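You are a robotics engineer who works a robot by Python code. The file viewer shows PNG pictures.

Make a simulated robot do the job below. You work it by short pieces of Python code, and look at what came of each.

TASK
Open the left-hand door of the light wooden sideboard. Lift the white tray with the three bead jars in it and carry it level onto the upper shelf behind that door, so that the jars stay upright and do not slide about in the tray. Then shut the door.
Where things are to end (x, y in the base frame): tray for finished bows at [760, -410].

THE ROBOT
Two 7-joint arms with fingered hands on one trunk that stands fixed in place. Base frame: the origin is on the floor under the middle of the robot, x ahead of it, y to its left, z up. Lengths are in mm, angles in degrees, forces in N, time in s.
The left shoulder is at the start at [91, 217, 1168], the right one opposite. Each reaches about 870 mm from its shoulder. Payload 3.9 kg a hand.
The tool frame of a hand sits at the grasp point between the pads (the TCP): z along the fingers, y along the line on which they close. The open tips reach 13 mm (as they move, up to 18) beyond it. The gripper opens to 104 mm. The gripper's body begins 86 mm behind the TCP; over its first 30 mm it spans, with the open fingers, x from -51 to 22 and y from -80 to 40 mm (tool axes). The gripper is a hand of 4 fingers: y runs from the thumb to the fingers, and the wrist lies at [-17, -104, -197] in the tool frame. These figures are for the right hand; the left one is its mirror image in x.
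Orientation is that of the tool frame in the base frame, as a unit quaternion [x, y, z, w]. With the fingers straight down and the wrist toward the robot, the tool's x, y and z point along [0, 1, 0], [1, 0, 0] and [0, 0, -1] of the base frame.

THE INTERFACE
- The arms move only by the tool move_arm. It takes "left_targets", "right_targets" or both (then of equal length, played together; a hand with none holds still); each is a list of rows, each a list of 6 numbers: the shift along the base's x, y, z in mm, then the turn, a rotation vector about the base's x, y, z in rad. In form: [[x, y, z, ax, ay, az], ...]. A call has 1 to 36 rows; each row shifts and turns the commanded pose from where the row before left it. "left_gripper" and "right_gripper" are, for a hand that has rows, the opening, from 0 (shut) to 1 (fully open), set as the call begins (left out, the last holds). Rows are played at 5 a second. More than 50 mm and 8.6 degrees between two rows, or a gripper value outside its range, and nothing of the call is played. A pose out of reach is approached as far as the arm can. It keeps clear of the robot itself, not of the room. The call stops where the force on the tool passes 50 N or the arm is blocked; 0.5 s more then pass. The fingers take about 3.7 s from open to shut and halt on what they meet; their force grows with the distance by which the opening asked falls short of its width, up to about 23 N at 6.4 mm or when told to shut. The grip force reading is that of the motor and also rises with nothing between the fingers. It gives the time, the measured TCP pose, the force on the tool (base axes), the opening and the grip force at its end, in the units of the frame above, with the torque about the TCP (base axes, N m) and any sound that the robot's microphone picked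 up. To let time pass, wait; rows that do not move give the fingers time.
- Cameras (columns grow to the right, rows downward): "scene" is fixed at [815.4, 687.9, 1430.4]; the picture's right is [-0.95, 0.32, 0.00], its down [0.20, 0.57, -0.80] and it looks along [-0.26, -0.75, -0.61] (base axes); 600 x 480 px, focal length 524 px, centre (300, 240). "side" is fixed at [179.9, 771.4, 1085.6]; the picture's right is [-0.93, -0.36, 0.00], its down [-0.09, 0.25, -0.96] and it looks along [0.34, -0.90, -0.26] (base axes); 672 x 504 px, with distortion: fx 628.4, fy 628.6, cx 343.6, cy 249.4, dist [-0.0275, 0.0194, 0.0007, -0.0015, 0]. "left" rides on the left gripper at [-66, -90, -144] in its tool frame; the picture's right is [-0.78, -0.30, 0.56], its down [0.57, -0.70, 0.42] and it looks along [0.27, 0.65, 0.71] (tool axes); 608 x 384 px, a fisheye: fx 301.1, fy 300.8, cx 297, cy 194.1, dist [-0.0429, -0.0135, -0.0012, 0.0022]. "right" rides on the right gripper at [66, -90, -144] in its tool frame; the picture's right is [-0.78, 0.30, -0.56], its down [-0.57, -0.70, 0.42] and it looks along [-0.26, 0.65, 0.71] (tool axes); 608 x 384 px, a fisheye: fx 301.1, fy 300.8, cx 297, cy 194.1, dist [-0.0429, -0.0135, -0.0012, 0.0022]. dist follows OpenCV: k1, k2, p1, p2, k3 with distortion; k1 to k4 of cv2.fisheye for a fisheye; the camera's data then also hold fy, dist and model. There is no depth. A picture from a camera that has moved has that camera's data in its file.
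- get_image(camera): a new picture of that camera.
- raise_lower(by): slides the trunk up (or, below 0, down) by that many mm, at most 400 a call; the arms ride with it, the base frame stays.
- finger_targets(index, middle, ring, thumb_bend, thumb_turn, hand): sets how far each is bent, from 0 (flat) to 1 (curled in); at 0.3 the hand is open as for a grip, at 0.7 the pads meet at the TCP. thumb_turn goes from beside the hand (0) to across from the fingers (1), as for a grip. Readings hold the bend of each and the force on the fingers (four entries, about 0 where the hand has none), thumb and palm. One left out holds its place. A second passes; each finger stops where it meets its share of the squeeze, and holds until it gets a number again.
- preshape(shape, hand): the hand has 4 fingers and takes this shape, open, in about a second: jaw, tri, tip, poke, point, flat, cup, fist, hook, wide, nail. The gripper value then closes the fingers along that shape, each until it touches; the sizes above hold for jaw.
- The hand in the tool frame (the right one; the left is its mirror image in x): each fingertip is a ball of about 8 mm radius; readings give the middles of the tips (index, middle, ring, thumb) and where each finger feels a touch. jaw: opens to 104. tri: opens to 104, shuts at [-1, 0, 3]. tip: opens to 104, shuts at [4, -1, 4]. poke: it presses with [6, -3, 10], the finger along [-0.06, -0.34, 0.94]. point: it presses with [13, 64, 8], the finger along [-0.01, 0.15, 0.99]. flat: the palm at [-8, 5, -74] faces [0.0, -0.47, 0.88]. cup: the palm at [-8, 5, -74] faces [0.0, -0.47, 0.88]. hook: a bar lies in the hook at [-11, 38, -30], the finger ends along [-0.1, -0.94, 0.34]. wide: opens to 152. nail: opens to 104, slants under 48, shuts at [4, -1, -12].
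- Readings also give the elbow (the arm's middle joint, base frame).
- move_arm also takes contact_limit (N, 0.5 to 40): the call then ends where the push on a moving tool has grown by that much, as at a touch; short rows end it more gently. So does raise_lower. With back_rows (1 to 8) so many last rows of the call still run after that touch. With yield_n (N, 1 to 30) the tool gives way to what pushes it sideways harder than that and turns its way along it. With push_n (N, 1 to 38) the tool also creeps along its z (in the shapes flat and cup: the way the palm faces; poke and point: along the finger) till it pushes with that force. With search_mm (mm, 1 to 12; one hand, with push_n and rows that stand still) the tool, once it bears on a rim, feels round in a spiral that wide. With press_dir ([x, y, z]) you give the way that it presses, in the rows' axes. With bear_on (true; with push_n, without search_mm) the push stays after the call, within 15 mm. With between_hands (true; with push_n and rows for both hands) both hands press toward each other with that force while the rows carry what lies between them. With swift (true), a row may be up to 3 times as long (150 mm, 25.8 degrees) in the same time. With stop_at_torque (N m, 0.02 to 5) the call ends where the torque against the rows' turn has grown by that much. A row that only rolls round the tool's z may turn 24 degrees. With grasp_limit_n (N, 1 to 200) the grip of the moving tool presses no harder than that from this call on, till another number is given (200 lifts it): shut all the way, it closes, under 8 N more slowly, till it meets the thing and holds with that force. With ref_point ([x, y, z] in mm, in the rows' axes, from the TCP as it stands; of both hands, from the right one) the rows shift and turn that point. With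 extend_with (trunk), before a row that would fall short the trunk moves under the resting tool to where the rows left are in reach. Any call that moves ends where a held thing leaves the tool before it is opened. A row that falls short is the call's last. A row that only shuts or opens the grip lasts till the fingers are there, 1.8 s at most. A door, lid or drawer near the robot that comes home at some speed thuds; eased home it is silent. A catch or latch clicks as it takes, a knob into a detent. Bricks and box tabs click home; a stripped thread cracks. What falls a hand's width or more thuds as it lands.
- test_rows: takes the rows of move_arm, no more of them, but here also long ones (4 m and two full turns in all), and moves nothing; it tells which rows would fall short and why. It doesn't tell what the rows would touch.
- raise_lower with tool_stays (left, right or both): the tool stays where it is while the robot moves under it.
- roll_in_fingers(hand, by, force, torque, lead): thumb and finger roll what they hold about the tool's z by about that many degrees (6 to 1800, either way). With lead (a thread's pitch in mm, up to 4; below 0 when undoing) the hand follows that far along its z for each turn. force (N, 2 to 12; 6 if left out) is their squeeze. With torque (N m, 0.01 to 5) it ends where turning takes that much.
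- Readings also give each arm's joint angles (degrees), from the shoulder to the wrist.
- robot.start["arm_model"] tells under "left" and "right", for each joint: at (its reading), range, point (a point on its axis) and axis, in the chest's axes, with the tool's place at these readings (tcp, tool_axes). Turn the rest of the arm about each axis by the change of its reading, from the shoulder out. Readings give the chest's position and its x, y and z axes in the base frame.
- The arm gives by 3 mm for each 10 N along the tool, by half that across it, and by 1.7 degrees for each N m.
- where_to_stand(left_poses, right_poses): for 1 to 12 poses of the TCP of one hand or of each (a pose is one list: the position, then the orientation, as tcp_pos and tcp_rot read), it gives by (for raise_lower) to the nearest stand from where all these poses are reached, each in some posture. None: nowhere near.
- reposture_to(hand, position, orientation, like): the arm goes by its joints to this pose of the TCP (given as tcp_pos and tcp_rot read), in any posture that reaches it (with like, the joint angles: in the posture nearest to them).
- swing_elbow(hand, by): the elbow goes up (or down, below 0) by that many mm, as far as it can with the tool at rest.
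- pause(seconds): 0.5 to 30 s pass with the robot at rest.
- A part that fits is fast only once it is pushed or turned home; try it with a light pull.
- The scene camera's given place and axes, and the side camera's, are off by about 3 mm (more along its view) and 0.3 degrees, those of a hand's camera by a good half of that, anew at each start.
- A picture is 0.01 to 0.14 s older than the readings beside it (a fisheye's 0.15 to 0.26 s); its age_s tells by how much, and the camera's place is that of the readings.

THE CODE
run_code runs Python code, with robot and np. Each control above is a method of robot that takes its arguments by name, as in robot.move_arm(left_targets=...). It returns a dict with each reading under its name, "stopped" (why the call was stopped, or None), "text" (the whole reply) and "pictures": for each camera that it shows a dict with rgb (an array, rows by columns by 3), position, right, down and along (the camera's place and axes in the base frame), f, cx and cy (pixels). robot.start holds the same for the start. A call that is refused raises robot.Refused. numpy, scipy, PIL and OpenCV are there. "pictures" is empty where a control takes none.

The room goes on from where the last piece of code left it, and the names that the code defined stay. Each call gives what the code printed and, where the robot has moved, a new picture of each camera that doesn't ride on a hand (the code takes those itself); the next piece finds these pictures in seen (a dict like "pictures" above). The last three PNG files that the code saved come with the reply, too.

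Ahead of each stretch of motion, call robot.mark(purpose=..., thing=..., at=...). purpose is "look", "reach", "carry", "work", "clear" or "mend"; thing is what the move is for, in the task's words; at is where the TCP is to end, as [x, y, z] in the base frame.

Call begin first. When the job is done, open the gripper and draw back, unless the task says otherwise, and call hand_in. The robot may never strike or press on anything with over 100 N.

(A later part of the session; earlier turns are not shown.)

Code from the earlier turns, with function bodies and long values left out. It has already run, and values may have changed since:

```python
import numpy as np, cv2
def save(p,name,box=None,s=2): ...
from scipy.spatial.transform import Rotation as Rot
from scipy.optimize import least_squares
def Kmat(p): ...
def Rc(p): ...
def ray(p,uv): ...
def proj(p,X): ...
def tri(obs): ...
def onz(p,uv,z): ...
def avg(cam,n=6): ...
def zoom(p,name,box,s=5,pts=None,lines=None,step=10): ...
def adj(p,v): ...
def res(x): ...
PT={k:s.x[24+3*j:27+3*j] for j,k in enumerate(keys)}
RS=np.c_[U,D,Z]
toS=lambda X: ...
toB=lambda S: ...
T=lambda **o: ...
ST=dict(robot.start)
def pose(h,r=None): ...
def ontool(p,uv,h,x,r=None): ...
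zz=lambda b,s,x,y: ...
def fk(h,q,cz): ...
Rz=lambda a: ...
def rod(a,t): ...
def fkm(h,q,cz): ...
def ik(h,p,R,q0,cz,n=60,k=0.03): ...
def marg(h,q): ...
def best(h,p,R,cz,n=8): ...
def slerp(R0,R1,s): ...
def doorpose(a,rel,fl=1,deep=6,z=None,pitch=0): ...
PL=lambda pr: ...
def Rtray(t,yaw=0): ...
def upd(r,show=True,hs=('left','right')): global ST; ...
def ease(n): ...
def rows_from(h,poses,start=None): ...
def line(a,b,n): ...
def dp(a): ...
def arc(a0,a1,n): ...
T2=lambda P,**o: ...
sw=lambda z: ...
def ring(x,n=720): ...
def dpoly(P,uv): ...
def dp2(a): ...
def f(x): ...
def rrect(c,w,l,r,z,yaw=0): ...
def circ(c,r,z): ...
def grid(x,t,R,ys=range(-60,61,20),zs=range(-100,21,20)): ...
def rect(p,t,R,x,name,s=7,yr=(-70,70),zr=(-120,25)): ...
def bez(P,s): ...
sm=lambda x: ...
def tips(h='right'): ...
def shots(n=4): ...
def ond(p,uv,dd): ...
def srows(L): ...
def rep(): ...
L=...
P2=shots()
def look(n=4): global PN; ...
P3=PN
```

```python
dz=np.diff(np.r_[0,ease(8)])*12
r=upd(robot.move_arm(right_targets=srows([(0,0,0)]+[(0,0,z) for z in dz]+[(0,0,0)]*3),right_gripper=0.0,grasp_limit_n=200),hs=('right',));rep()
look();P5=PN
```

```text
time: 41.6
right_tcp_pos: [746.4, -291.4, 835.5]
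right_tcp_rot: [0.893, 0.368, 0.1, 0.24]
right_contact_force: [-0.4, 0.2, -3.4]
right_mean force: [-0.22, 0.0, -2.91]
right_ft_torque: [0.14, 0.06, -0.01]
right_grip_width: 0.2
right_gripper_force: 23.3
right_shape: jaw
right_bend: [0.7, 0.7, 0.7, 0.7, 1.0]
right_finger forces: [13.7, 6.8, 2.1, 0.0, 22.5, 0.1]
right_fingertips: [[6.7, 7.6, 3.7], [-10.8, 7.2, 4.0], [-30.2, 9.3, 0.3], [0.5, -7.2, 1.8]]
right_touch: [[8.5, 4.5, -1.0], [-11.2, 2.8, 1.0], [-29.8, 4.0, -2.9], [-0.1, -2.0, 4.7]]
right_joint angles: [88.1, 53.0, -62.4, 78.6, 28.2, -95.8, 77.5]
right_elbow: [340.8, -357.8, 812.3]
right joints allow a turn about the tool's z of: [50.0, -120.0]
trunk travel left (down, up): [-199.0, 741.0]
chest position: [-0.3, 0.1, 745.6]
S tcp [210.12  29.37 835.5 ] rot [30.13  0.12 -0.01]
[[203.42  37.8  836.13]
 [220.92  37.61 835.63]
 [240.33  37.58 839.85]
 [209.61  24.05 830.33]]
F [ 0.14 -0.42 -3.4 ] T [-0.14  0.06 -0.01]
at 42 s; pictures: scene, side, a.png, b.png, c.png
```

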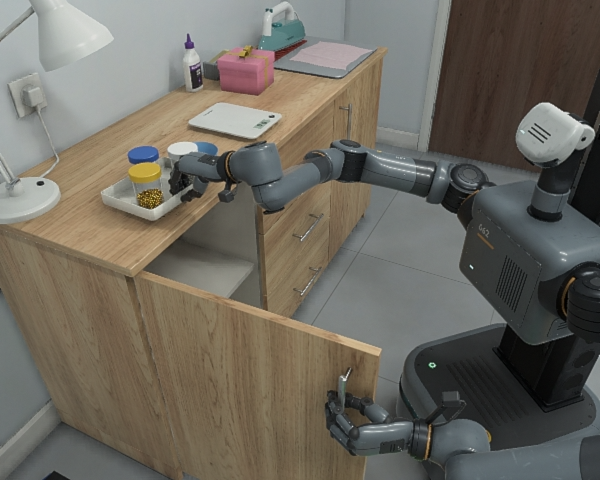

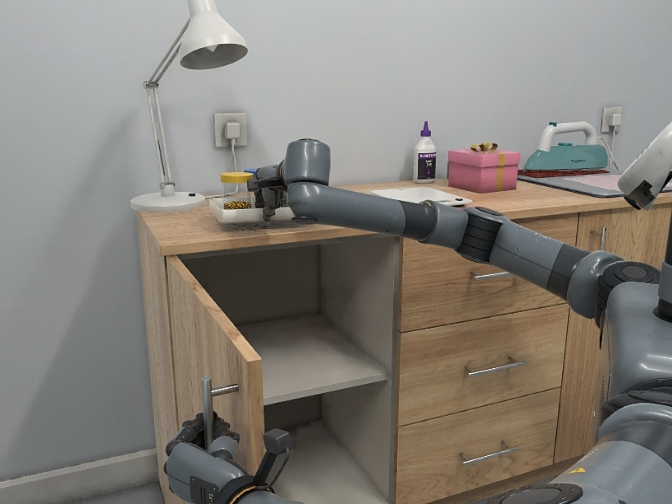

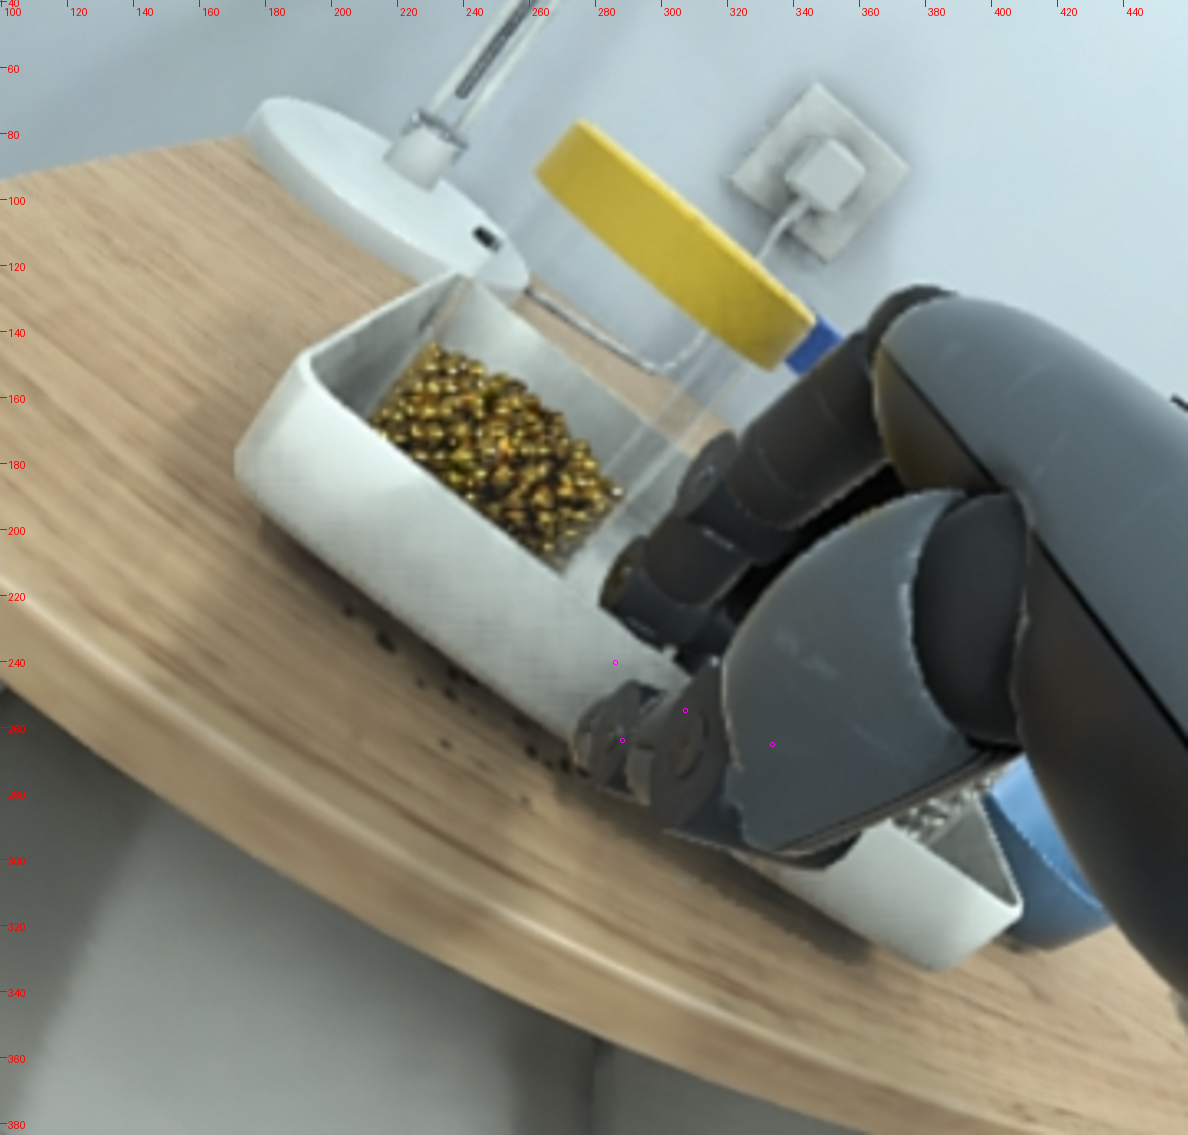

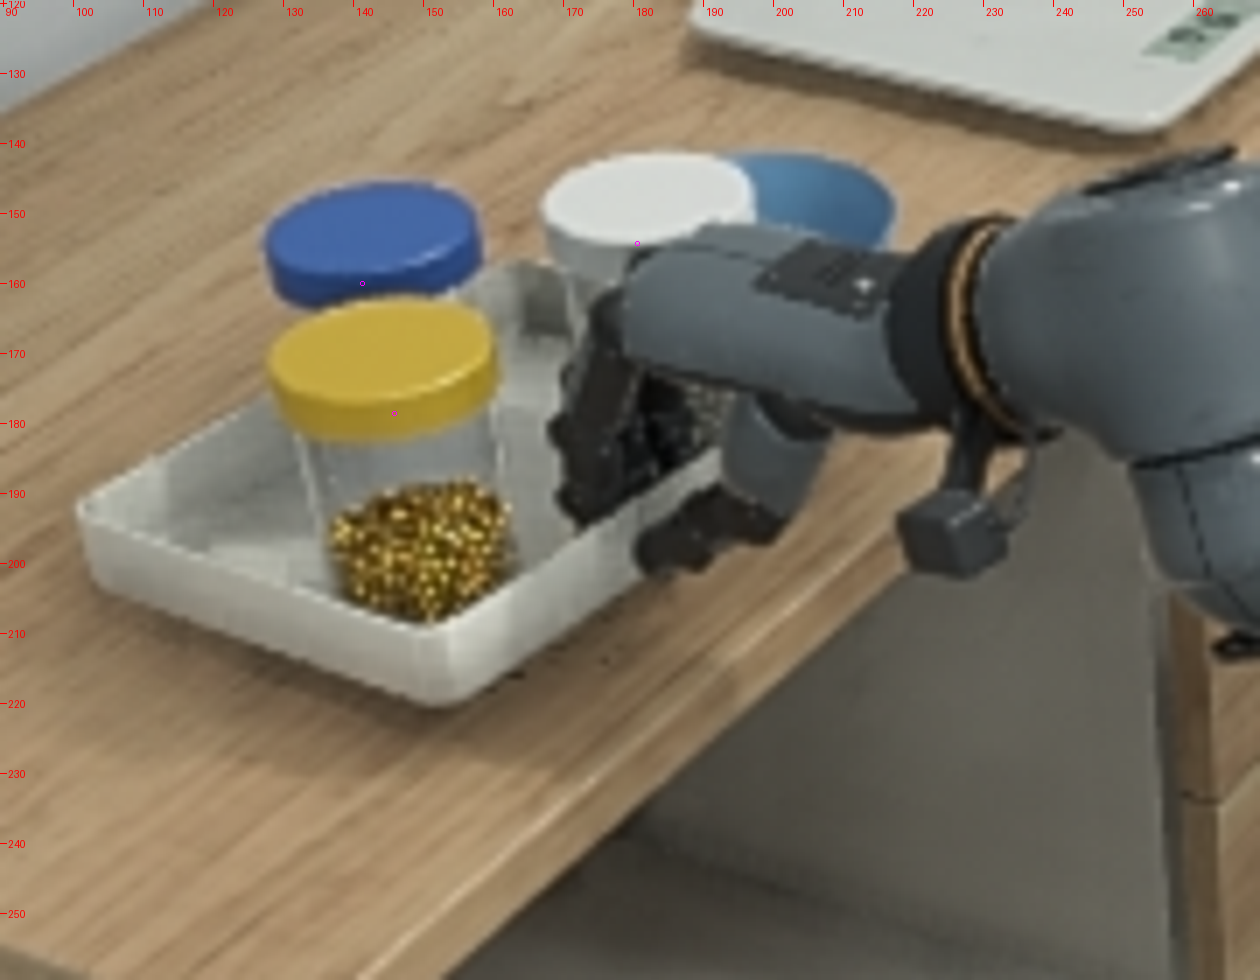

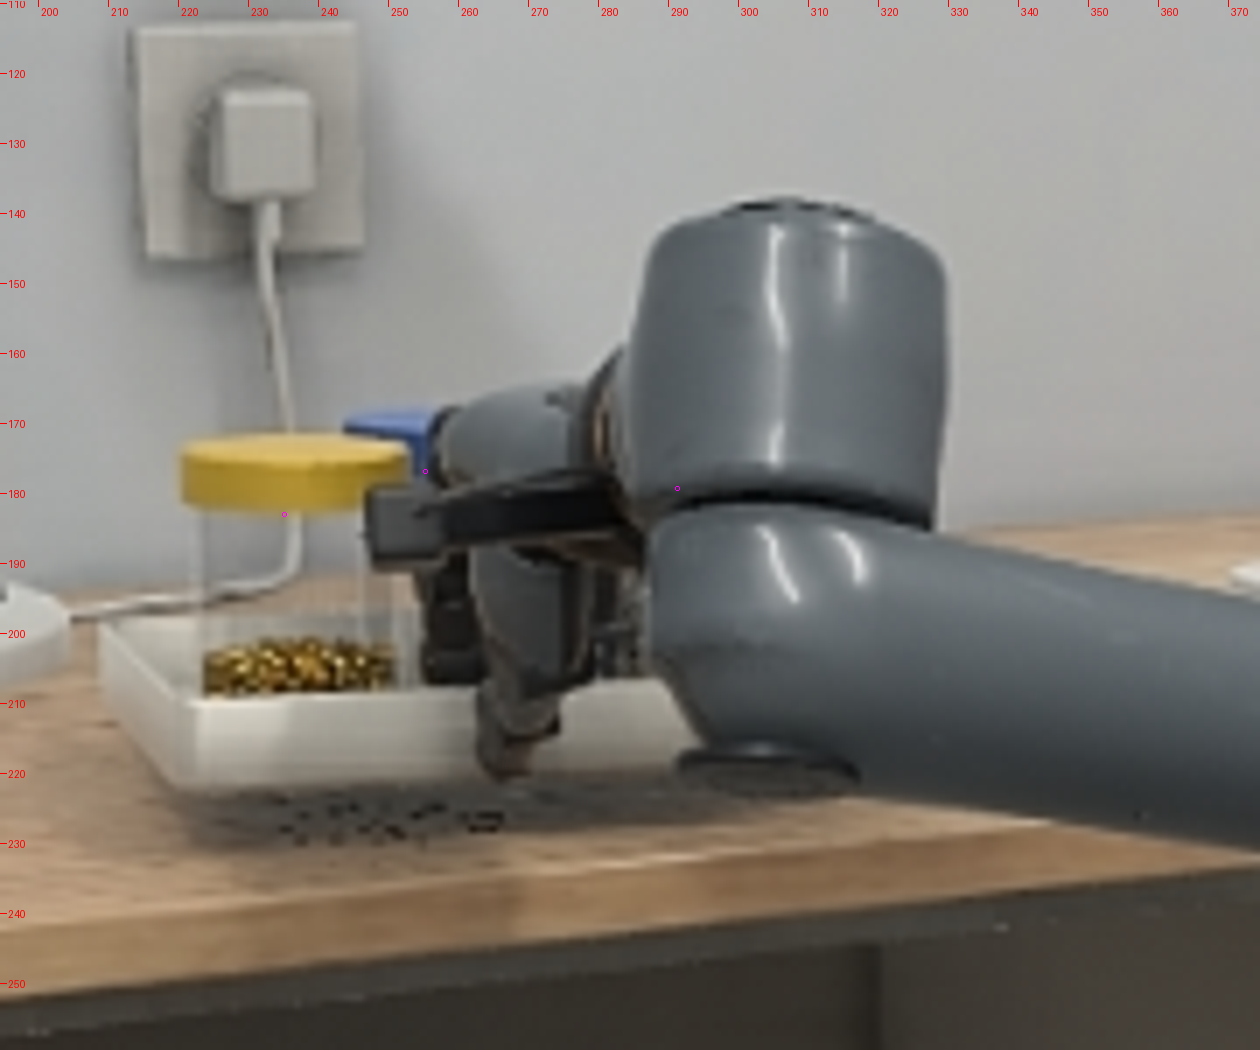

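```python
TP={'yel':toS(PT['yel']),'blu':toS(PT['blu']),'whi':toS(PT['whi']),'FL':np.array([121.8,34.,826.7]),'BL':np.array([120.4,177.5,826.7]),'FR':np.array([315.8,34.5,826.7]),'BR':np.array([316,177.5,826.7])}
PIV=np.array([207.5,31.5,817.6])
def fit_tray(obs,x0=np.zeros(6)):
    def f(x):
        R=Rot.from_rotvec(np.radians(x[3:]));r=[]
        for p,k,uv in obs: r+=list(proj(p,toB(PIV+x[:3]+R.apply(TP[k]-PIV)))[0]-uv)
        return r
    s=least_squares(f,x0);return s.x,np.sqrt(np.mean(s.fun**2))
def mk(P,sc,sd,rt): return [(P['scene'],k,zz((90,120),7,*v)) for k,v in sc.items()]+[(P['side'],k,zz((195,110),7,*v)) for k,v in sd.items()]+[(P['right'],k,zz((100,40),3.3,*v)) for k,v in rt.items()]
a,e1=fit_tray(mk(P3,dict(yel=(395,414),blu=(362,283),whi=(637,243),FL=(462,690),BL=(77,573)),dict(yel=(284,514),FL=(198,770),BL=(79,683)),dict(FL=(279,385),BL=(426,254),FR=(1020,882))))
b,e2=fit_tray(mk(P5,dict(yel=(383,350),blu=(372,226),whi=(648,198),FL=(436,622),BL=(76,511)),dict(yel=(294,450),FL=(196,702),BL=(100,622)),dict(FL=(301,363),BL=(460,274),FR=(1020,908))))
print(a,e1);print(b,e2);print(b-a)
```

```text
[ 1.75  1.1  -0.34 -0.33 -0.15  0.27] 0.25624281898596785
[ 1.56  0.88 18.12 -1.66  1.31 -4.04] 0.7219176765171543
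[-0.18 -0.22 18.46 -1.33  1.47 -4.3 ]
at 42 s; pictures: none, as the robot has not moved
```

```python
from scipy.interpolate import BSpline
def bsp(P,n=400):
    P=np.array(P,float);k=3;m=len(P);t=np.r_[[0]*k,np.linspace(0,1,m-k+1),[1]*k];return BSpline(t,P,k)(np.linspace(0,1,n))
def trap(n,r=.3):
    x=(np.arange(n)+.5)/n;v=sm(x/r)*sm((1-x)/r);return np.cumsum(v)/v.sum()
def along(C,s):
    L=np.r_[0,np.cumsum(np.linalg.norm(np.diff(C,axis=0),axis=1))];return np.array([np.interp(s*L[-1],L,C[:,i]) for i in range(3)]).T
RSv=lambda v:Rot.from_rotvec(RS@np.radians(v))
S0=np.array([210.1,29.6,835.3]);RA=Rtray(30)
C=along(bsp([S0,(210,0,843),(214,-120,845),(220,-200,845),(222,-203,780),(228,-200,680),(236,-185,610)]),trap(34))
path=[]
for i,c in enumerate(C):
    lv=sm((i+1)/9);yw=16*sm((i+1)/20)
    path.append((toB(c),Rz(yw)*RSv([1.3*lv,-1.5*lv,0])*RA))
    Rt=Rz(yw-4.3);cor=c+Rt.apply([[111,150,-19.5],[-89,150,-19.5]])
    if i%3==0: print(c.round(),round(yw),'rear d',cor[:,1].max().round(),'bottom',cor[0,2].round())
rows=rows_from('right',path,(toB(S0),RA))
rest=rows_from('right',[(toB(s),Rz(y)*RSv([1.3,-1.5,0])*RA) for s,y in [((255,-120,500),12),((275,56,462),4.3),((275,56,448),4.3)]],path[-1])
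tt=robot.test_rows(right_targets=rows+[list(np.sum(rest[:1],0)),list(np.sum(rest[1:],0))])['text'];print(tt)
if tt.startswith('every'):
    r=upd(robot.move_arm(right_targets=rows),hs=('right',));rep();CMD=path[-1]
    P6=shots()
    zoom(P6['right'],'a.png',(100,40,460,384),3.3,pts=tips(),step=20)
    zoom(P6['scene'],'b.png',(120,160,380,360),5)
    zoom(P6['side'],'c.png',(195,190,445,400),5)
```

```text
[210.  29. 835.] 0 rear d 186.0 bottom 816.0
[210.  21. 837.] 2 rear d 175.0 bottom 818.0
[211. -11. 841.] 5 rear d 140.0 bottom 822.0
[212. -62. 844.] 8 rear d 95.0 bottom 824.0
[ 215. -119.  845.] 11 rear d 44.0 bottom 825.0
[ 218. -175.  840.] 14 rear d -8.0 bottom 821.0
[ 222. -201.  795.] 16 rear d -32.0 bottom 776.0
[ 225. -201.  739.] 16 rear d -32.0 bottom 719.0
[ 229. -197.  682.] 16 rear d -28.0 bottom 663.0
[ 233. -190.  637.] 16 rear d -21.0 bottom 617.0
[ 236. -186.  614.] 16 rear d -16.0 bottom 594.0
[ 236. -185.  610.] 16 rear d -16.0 bottom 590.0
every row is in reach
right fingertips at the last pose, as now bent (base frame): [[731.0, -356.0, 448.0], [718.0, -369.0, 447.0], [706.0, -383.0, 452.0], [716.0, -353.0, 442.0]]
time: 48.5
right_tcp_pos: [577.4, -157.2, 610.7]
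right_tcp_rot: [0.829, 0.49, 0.126, 0.239]
right_contact_force: [0.5, -0.1, -3.1]
right_ft_torque: [0.15, 0.1, -0.01]
right_grip_width: 0.1
right_gripper_force: 23.1
right_shape: jaw
right_bend: [0.7, 0.7, 0.7, 0.7, 1.0]
right_finger forces: [13.6, 6.8, 1.9, 0.0, 22.3, 0.0]
right_fingertips: [[6.7, 7.6, 3.7], [-10.8, 7.2, 4.0], [-30.2, 9.3, 0.3], [0.5, -7.2, 1.8]]
right_touch: [[8.3, 4.9, -1.2], [-10.9, 2.8, 0.8], [-29.9, 3.7, -2.7], [0.2, -2.4, 5.3]]
right_joint angles: [76.3, 62.4, -86.0, 129.9, 18.8, -105.1, 112.3]
right_elbow: [308.2, -412.8, 767.9]
right joints allow a turn about the tool's z of: [50.0, -290.0]
trunk travel left (down, up): [-199.0, 741.0]
chest position: [-0.3, 0.1, 745.7]
S tcp [ 235.48 -184.94  610.7 ] rot [31.31  2.96 15.96]
[[ 226.7  -178.69  611.32]
 [ 243.59 -174.06  611.3 ]
 [ 262.16 -168.87  616.04]
 [ 236.56 -190.05  605.41]]
F [-0.28  0.42 -3.1 ] T [-0.18  0.03 -0.01]
at 49 s; pictures: scene, side, a.png, b.png, c.png
```

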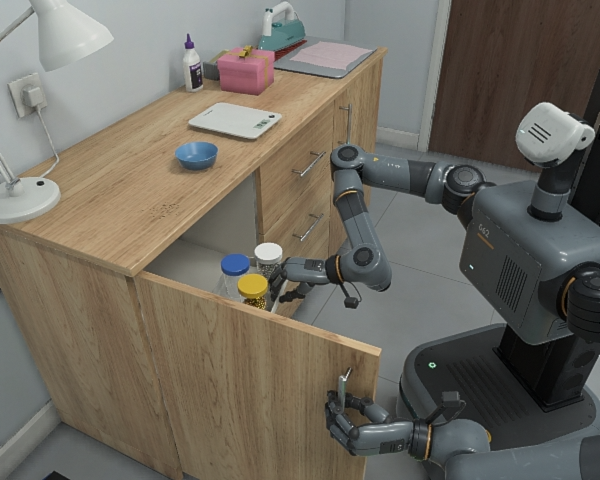

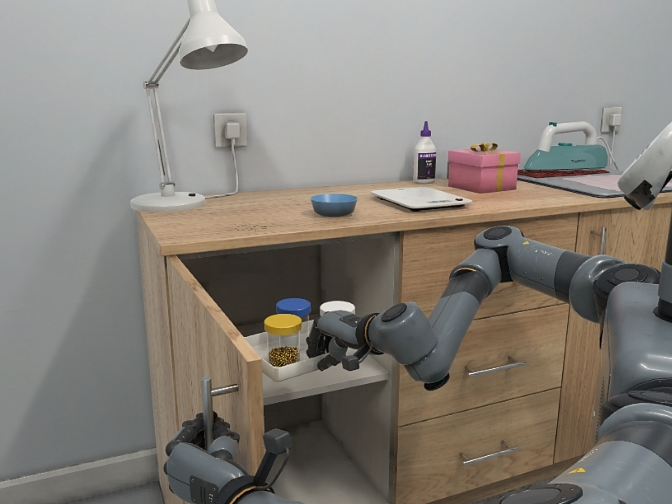

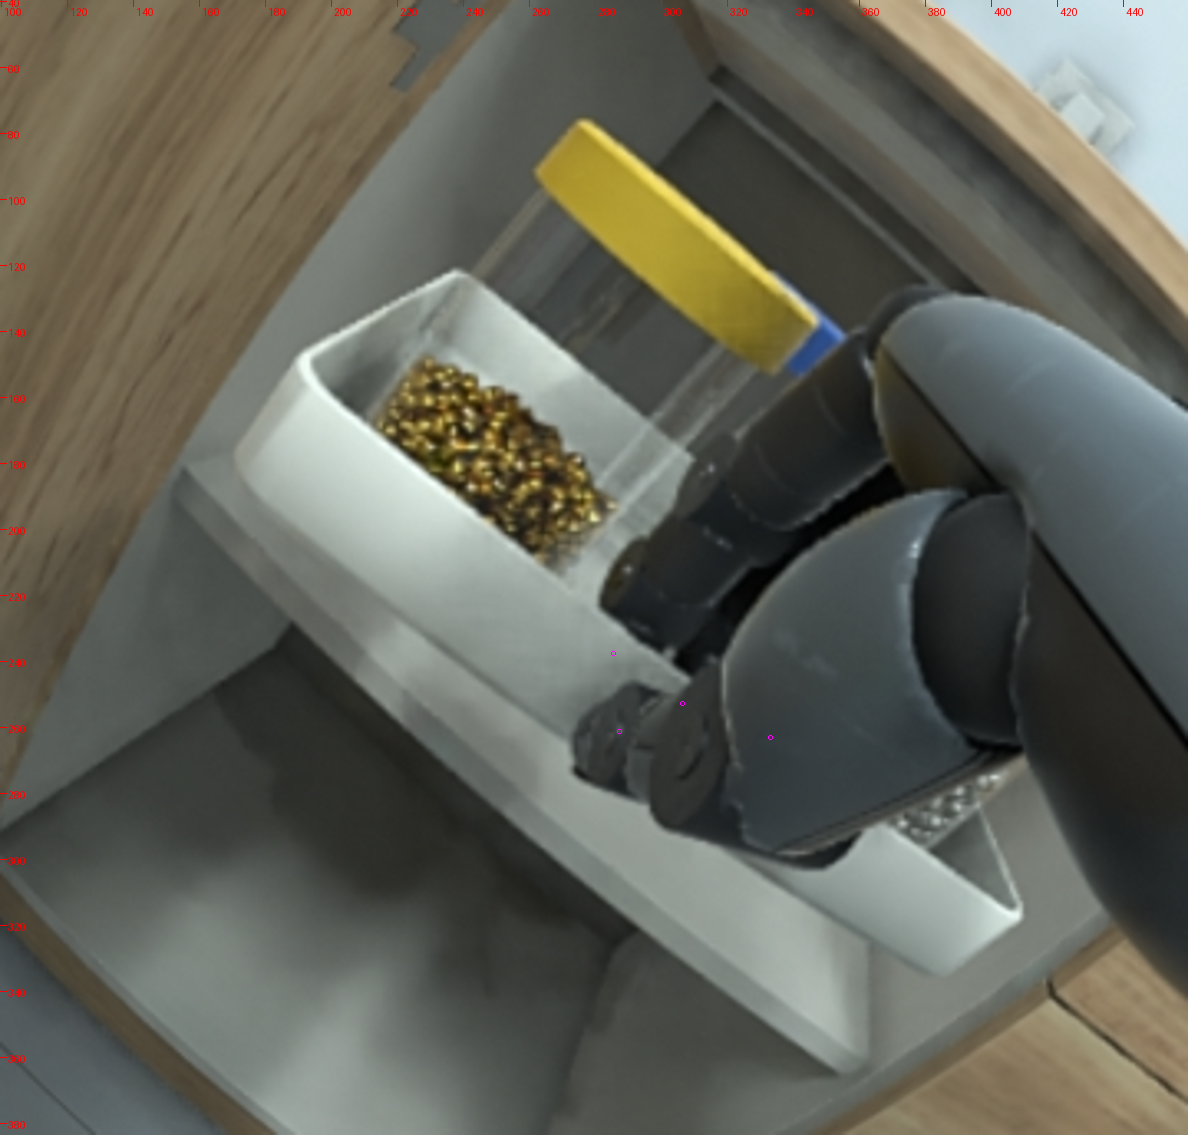

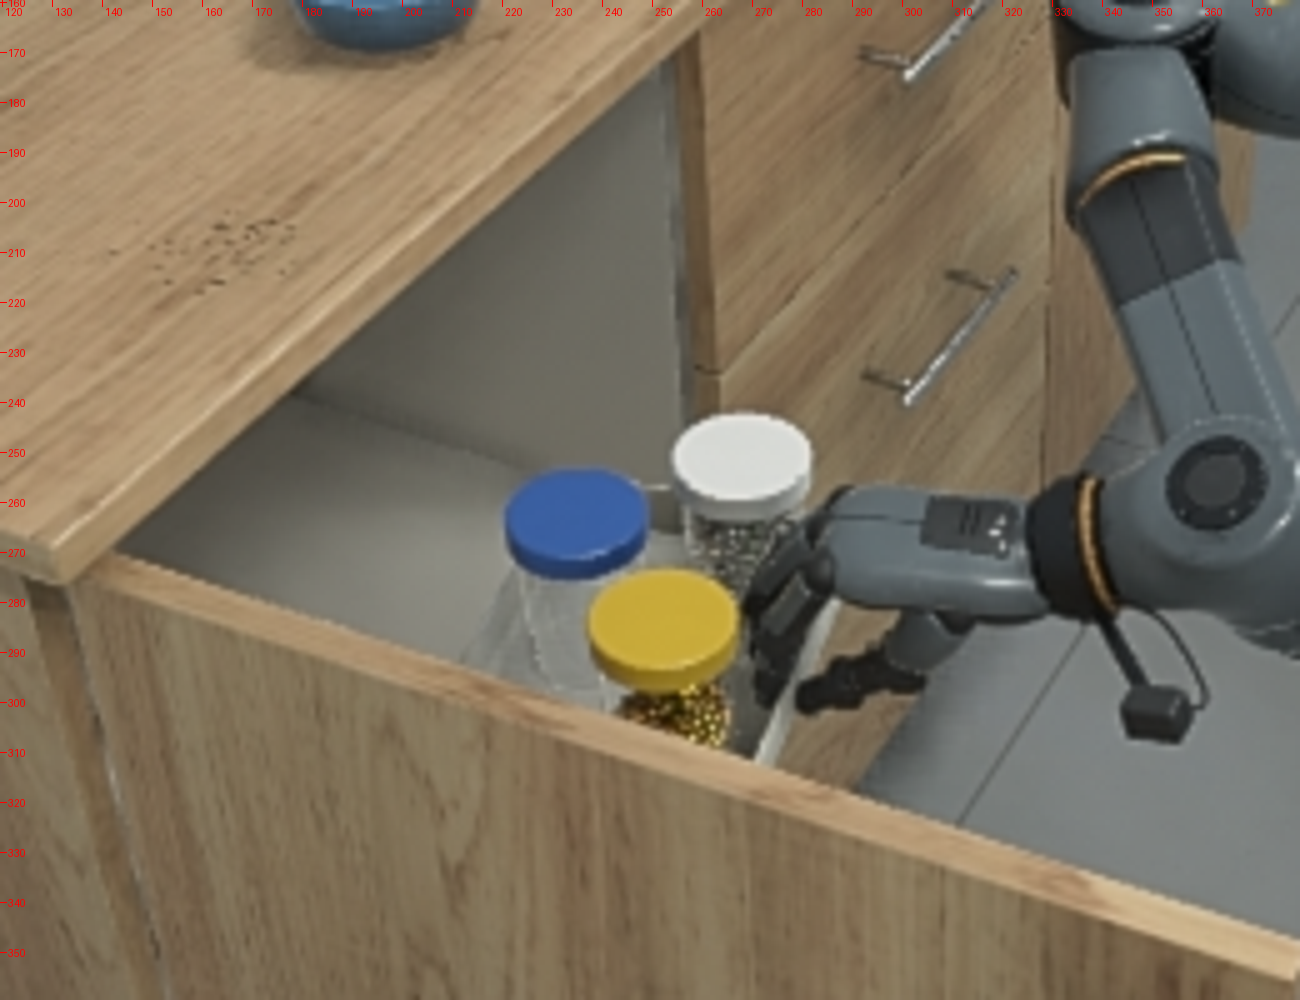

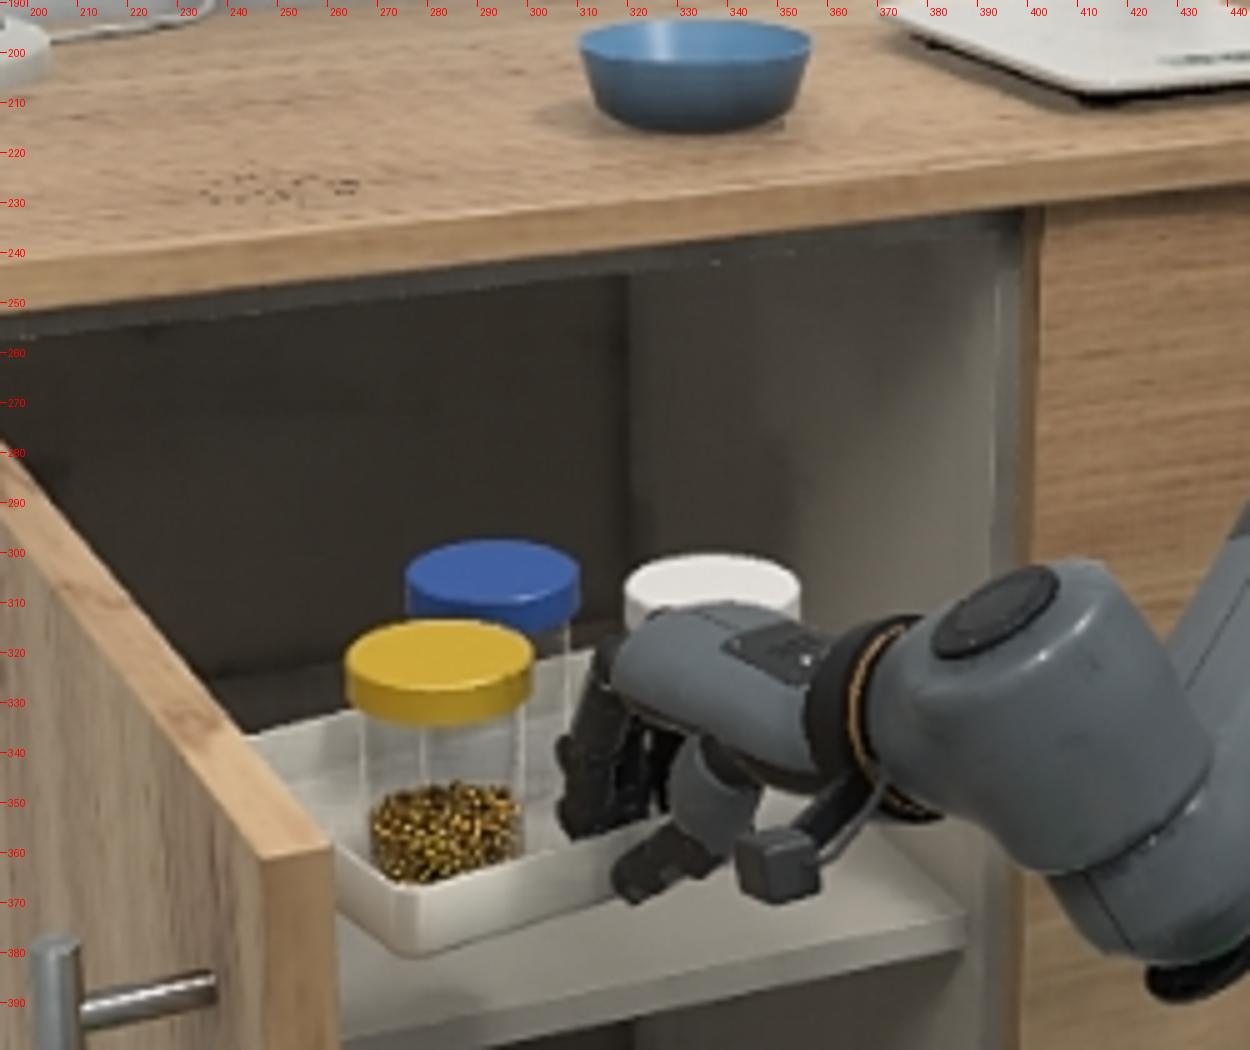

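```python
ob=[(P6['scene'],k,zz((120,160),5,*v)) for k,v in dict(yel=(663,620),blu=(576,515),whi=(742,456)).items()]+[(P6['side'],k,zz((195,190),5,*v)) for k,v in dict(yel=(439,655),blu=(492,570),whi=(712,586),FL=(400,890)).items()]
print(fit_tray(ob))
S1=np.array([236,-185,610.]);S2=np.array([275.4,54,459])
C=along(bsp([S1,(243,-165,540),(258,-90,485),(272,20,470),S2]),trap(24,.4))
path=[(toB(c),Rz(16+(4.3-16)*sm((i-4)/17))*RSv([1.3,-1.5,0])*RA) for i,c in enumerate(C)]
rows=rows_from('right',path,CMD)
tt=robot.test_rows(right_targets=rows)['text'];print(tt)
if tt.startswith('every'):
    r=upd(robot.move_arm(right_targets=rows),hs=('right',));rep();CMD=path[-1]
    P7=shots()
    zoom(P7['right'],'a.png',(100,40,460,384),3.3,pts=tips(),step=20,lines=[[toB([24,46,429]),toB([491,46,429])]])
    zoom(P7['scene'],'b.png',(140,210,300,330),8)
    zoom(P7['side'],'c.png',(240,300,400,420),8)
```

```text
(array([  22.44, -215.55, -208.42,    1.04,    0.1 ,   11.82]), np.float64(0.27501751789449935))
every row is in reach
right fingertips at the last pose, as now bent (base frame): [[729.0, -355.0, 459.0], [717.0, -368.0, 459.0], [704.0, -382.0, 463.0], [714.0, -352.0, 453.0]]
time: 53.8
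right_tcp_pos: [717.0, -354.4, 457.6]
right_tcp_rot: [0.874, 0.402, 0.104, 0.252]
right_contact_force: [0.4, 0.7, -3.1]
right_ft_torque: [0.18, 0.08, 0.0]
right_grip_width: 0.1
right_gripper_force: 23.3
right_shape: jaw
right_bend: [0.7, 0.7, 0.7, 0.7, 1.0]
right_finger forces: [13.7, 6.1, 2.8, 0.0, 22.6, 0.0]
right_fingertips: [[6.7, 7.6, 3.7], [-10.8, 7.2, 4.0], [-30.0, 6.8, 0.1], [0.5, -7.2, 1.8]]
right_touch: [[7.3, 5.4, -0.5], [-10.7, 2.4, 1.2], [-29.8, 2.4, -3.0], [-0.7, -2.9, 4.8]]
right_joint angles: [66.2, 60.1, -95.9, 87.1, 10.8, -72.6, 120.0]
right_elbow: [300.4, -416.2, 720.0]
right joints allow a turn about the tool's z of: [100.0, -160.0]
trunk travel left (down, up): [-199.0, 741.0]
chest position: [0.3, 0.4, 746.3]
S tcp [275.37  53.36 457.6 ] rot [31.65  0.01  4.48]
[[268.05  61.25 458.29]
 [285.52  62.37 458.19]
 [304.78  61.41 461.7 ]
 [275.37  48.16 452.28]]
F [-0.78 -0.21 -3.1 ] T [-0.18  0.07  0.  ]
at 54 s; pictures: scene, side, a.png, b.png, c.png
```

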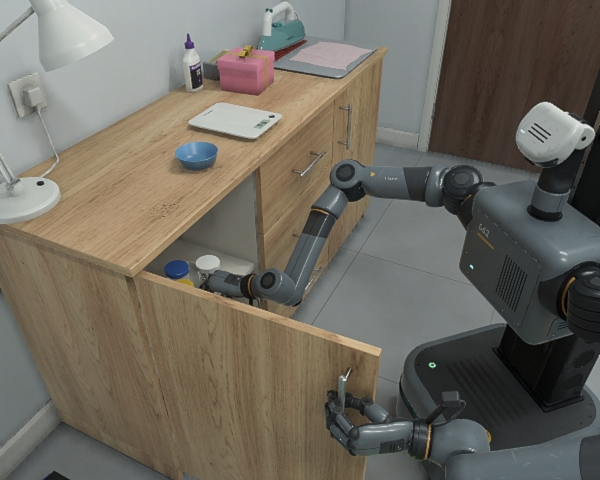

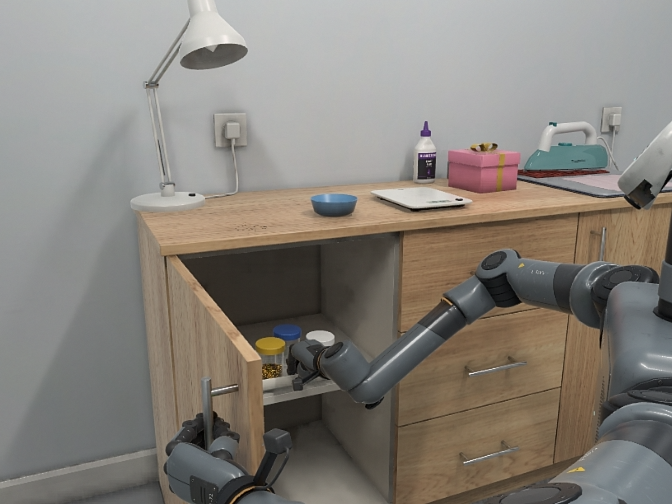

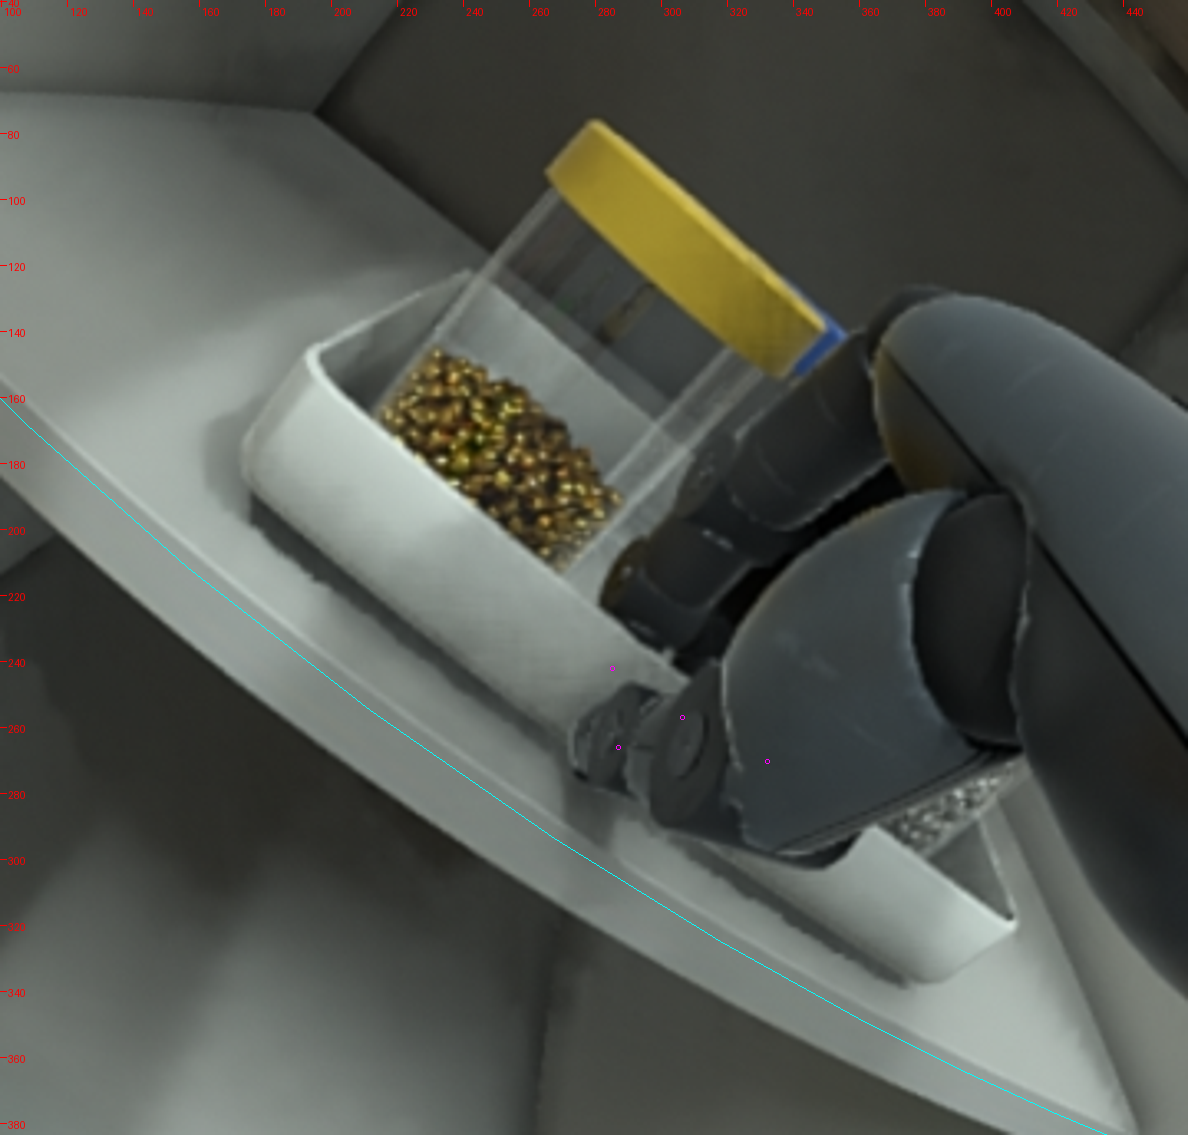

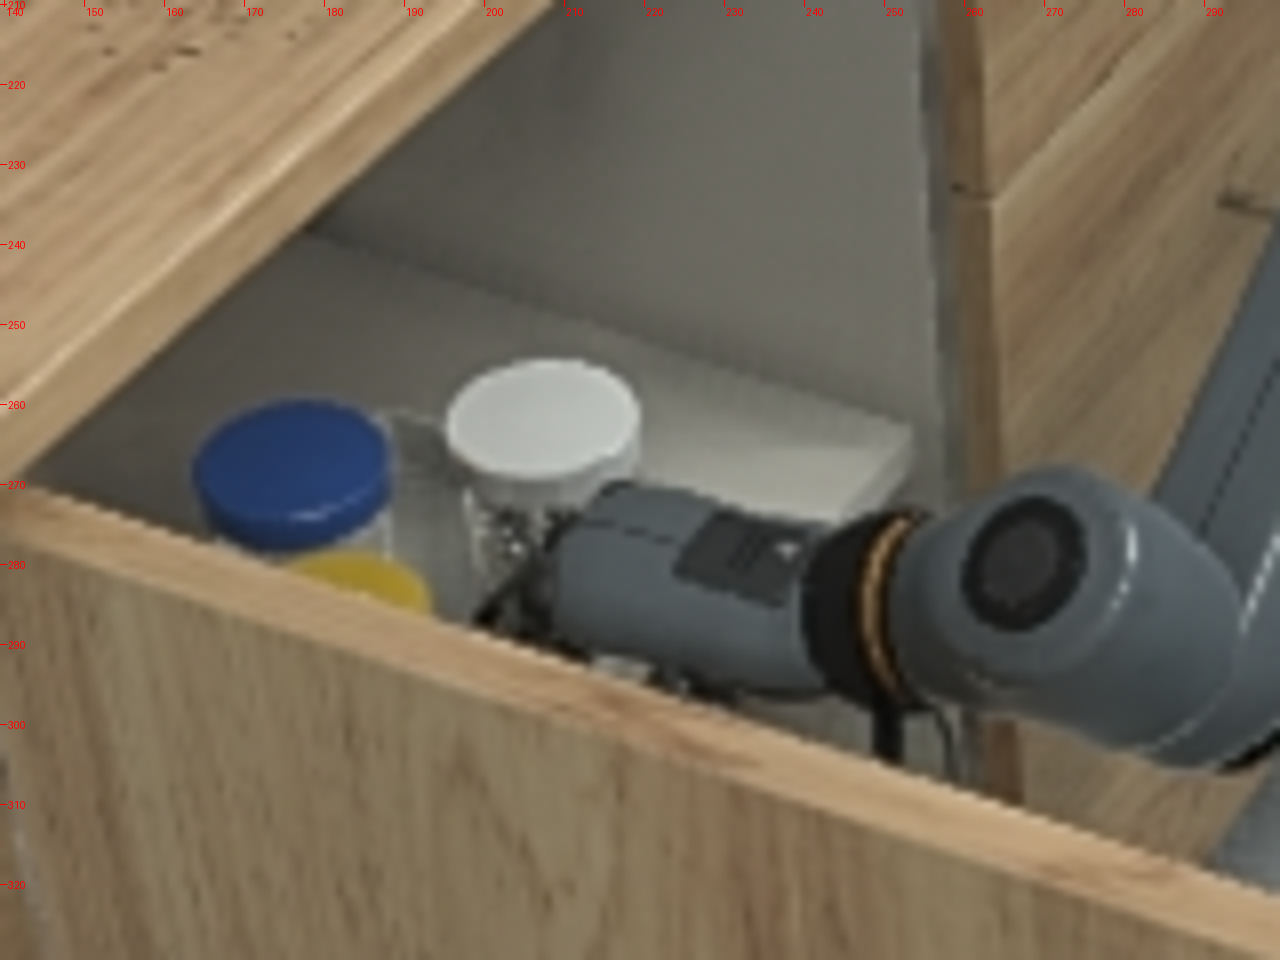

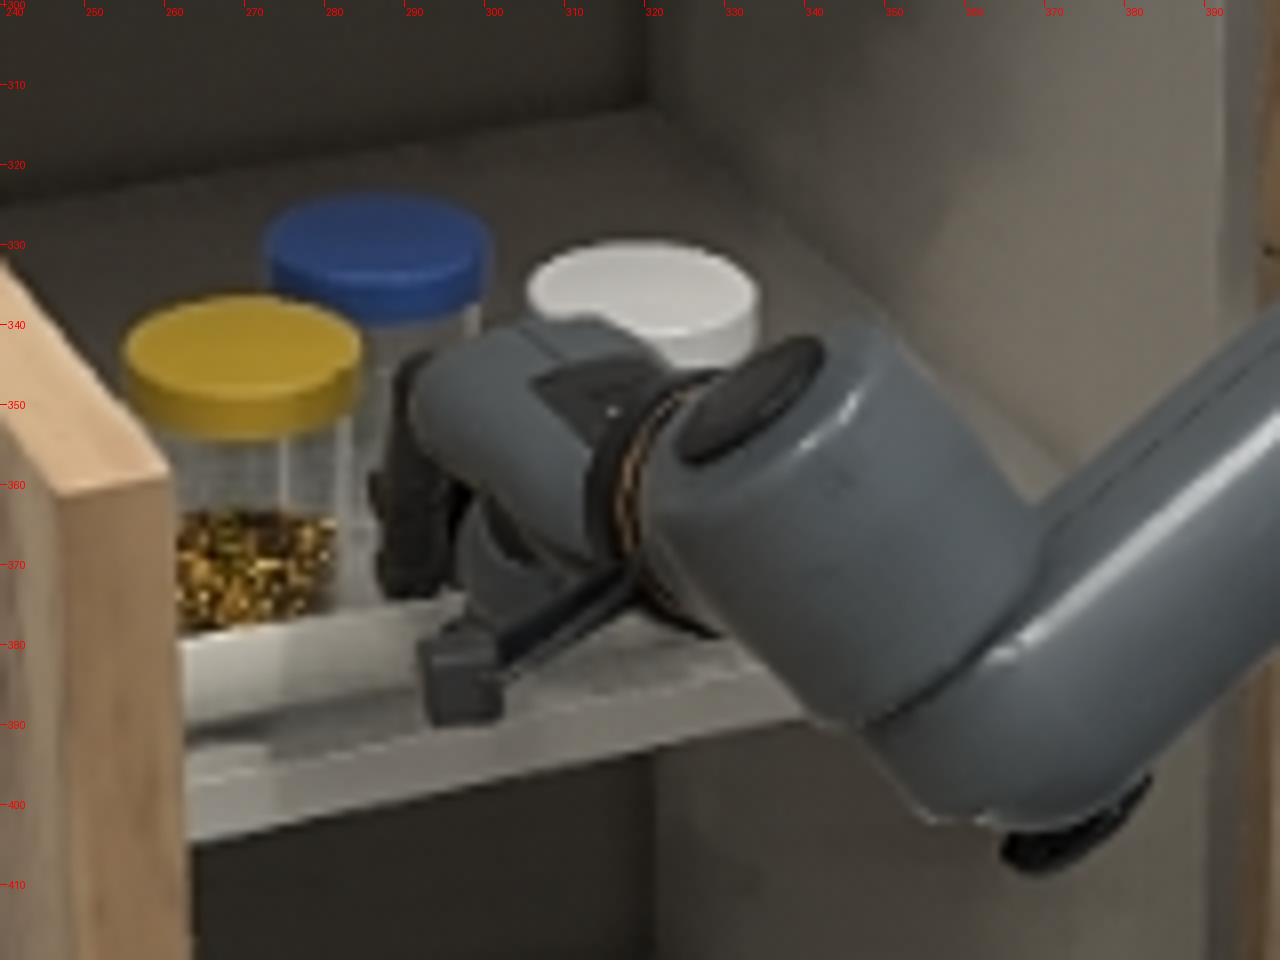

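```python
ob=[(P7['scene'],k,zz((140,210),8,*v)) for k,v in dict(blu=(292,460),whi=(543,418)).items()]+[(P7['side'],k,zz((240,300),8,*v)) for k,v in dict(yel=(243,346),blu=(379,239),whi=(642,289)).items()]+[(P7['right'],k,zz((100,40),3.3,*v)) for k,v in dict(FL=(311,358),BL=(469,272),FR=(1015,923)).items()]
x,e=fit_tray(ob);print(x,e)
Rt=Rot.from_rotvec(np.radians(x[3:]));f=lambda P:PIV+x[:3]+Rt.apply(np.array(P,float)-PIV)
print('centre',f([218.7,105.6,798]),toB(f([218.7,105.6,798])));print(f([[119,31,798],[319,31,798],[119,181,798],[319,181,798]]))
print([toS(onz(P7['right'],zz((100,40),3.3,*v),429)) for v in [(20,395),(300,632),(800,968)]])
```

```text
[  66.99   25.73 -359.24    0.08    1.6    -0.54] 0.7314800430910346
centre [285.84 131.24 438.55] [ 764.45 -417.04  438.55]
[[185.48  57.59 441.24]
 [385.39  55.7  435.66]
 [186.9  207.59 441.42]
 [386.82 205.69 435.84]]
[array([144.28,  51.91, 429.  ]), array([217.46,  52.8 , 429.  ]), array([345.52,  52.47, 429.  ])]
at 54 s; pictures: none, as the robot has not moved
```

```python
L=[(-.6,-.4,-.8,0,-.4,.1),(-.7,-.5,-1.5,0,-.5,.2),(-.5,-.4,-2,0,-.5,.2),(0,0,-2),(0,0,-1.5),(0,0,-1),(0,0,-1),(0,0,-.8),(0,0,-.8),(0,0,-.8),(0,0,-.8)]
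r=upd(robot.move_arm(right_targets=srows(L),contact_limit=3.2),hs=('right',));rep()
P8=shots()
zoom(P8['right'],'a.png',(100,40,460,384),3.3,pts=tips(),step=20)
zoom(P8['scene'],'b.png',(140,210,300,330),8)
zoom(P8['side'],'c.png',(240,300,400,420),8)
```

```text
time: 55.8
right_tcp_pos: [717.0, -352.1, 451.8]
right_tcp_rot: [0.872, 0.409, 0.093, 0.253]
right_contact_force: [-0.1, 0.2, -0.9]
right_ft_torque: [0.17, 0.1, -0.02]
right_grip_width: 0.1
right_gripper_force: 22.7
right_shape: jaw
right_bend: [0.7, 0.7, 0.7, 0.7, 1.0]
right_finger forces: [14.0, 6.4, 2.8, 0.0, 23.1, 0.0]
right_fingertips: [[6.7, 7.6, 3.7], [-10.8, 7.2, 4.0], [-30.0, 6.8, 0.1], [0.5, -7.2, 1.8]]
right_touch: [[8.3, 5.5, -1.3], [-10.4, 2.2, 1.2], [-30.4, 2.4, -3.0], [-1.5, -2.8, 5.5]]
right_joint angles: [66.0, 59.2, -96.0, 86.2, 10.9, -72.6, 118.7]
right_elbow: [302.7, -411.3, 715.2]
right joints allow a turn about the tool's z of: [100.0, -160.0]
trunk travel left (down, up): [-199.0, 741.0]
chest position: [0.2, 0.5, 746.2]
stopped in row 7 (right hand): the force on the tool changed by as much as was asked; the commanded pose now lies on the row's line, as far along as the tool got
S tcp [273.75  51.73 451.8 ] rot [31.26 -1.21  5.32]
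[[266.35  59.56 452.27]
 [283.81  60.82 452.59]
 [302.98  60.04 456.57]
 [273.92  46.49 446.52]]
F [-0.07 -0.21 -0.9 ] T [-0.19  0.05 -0.02]
at 56 s; pictures: scene, side, a.png, b.png, c.png
```

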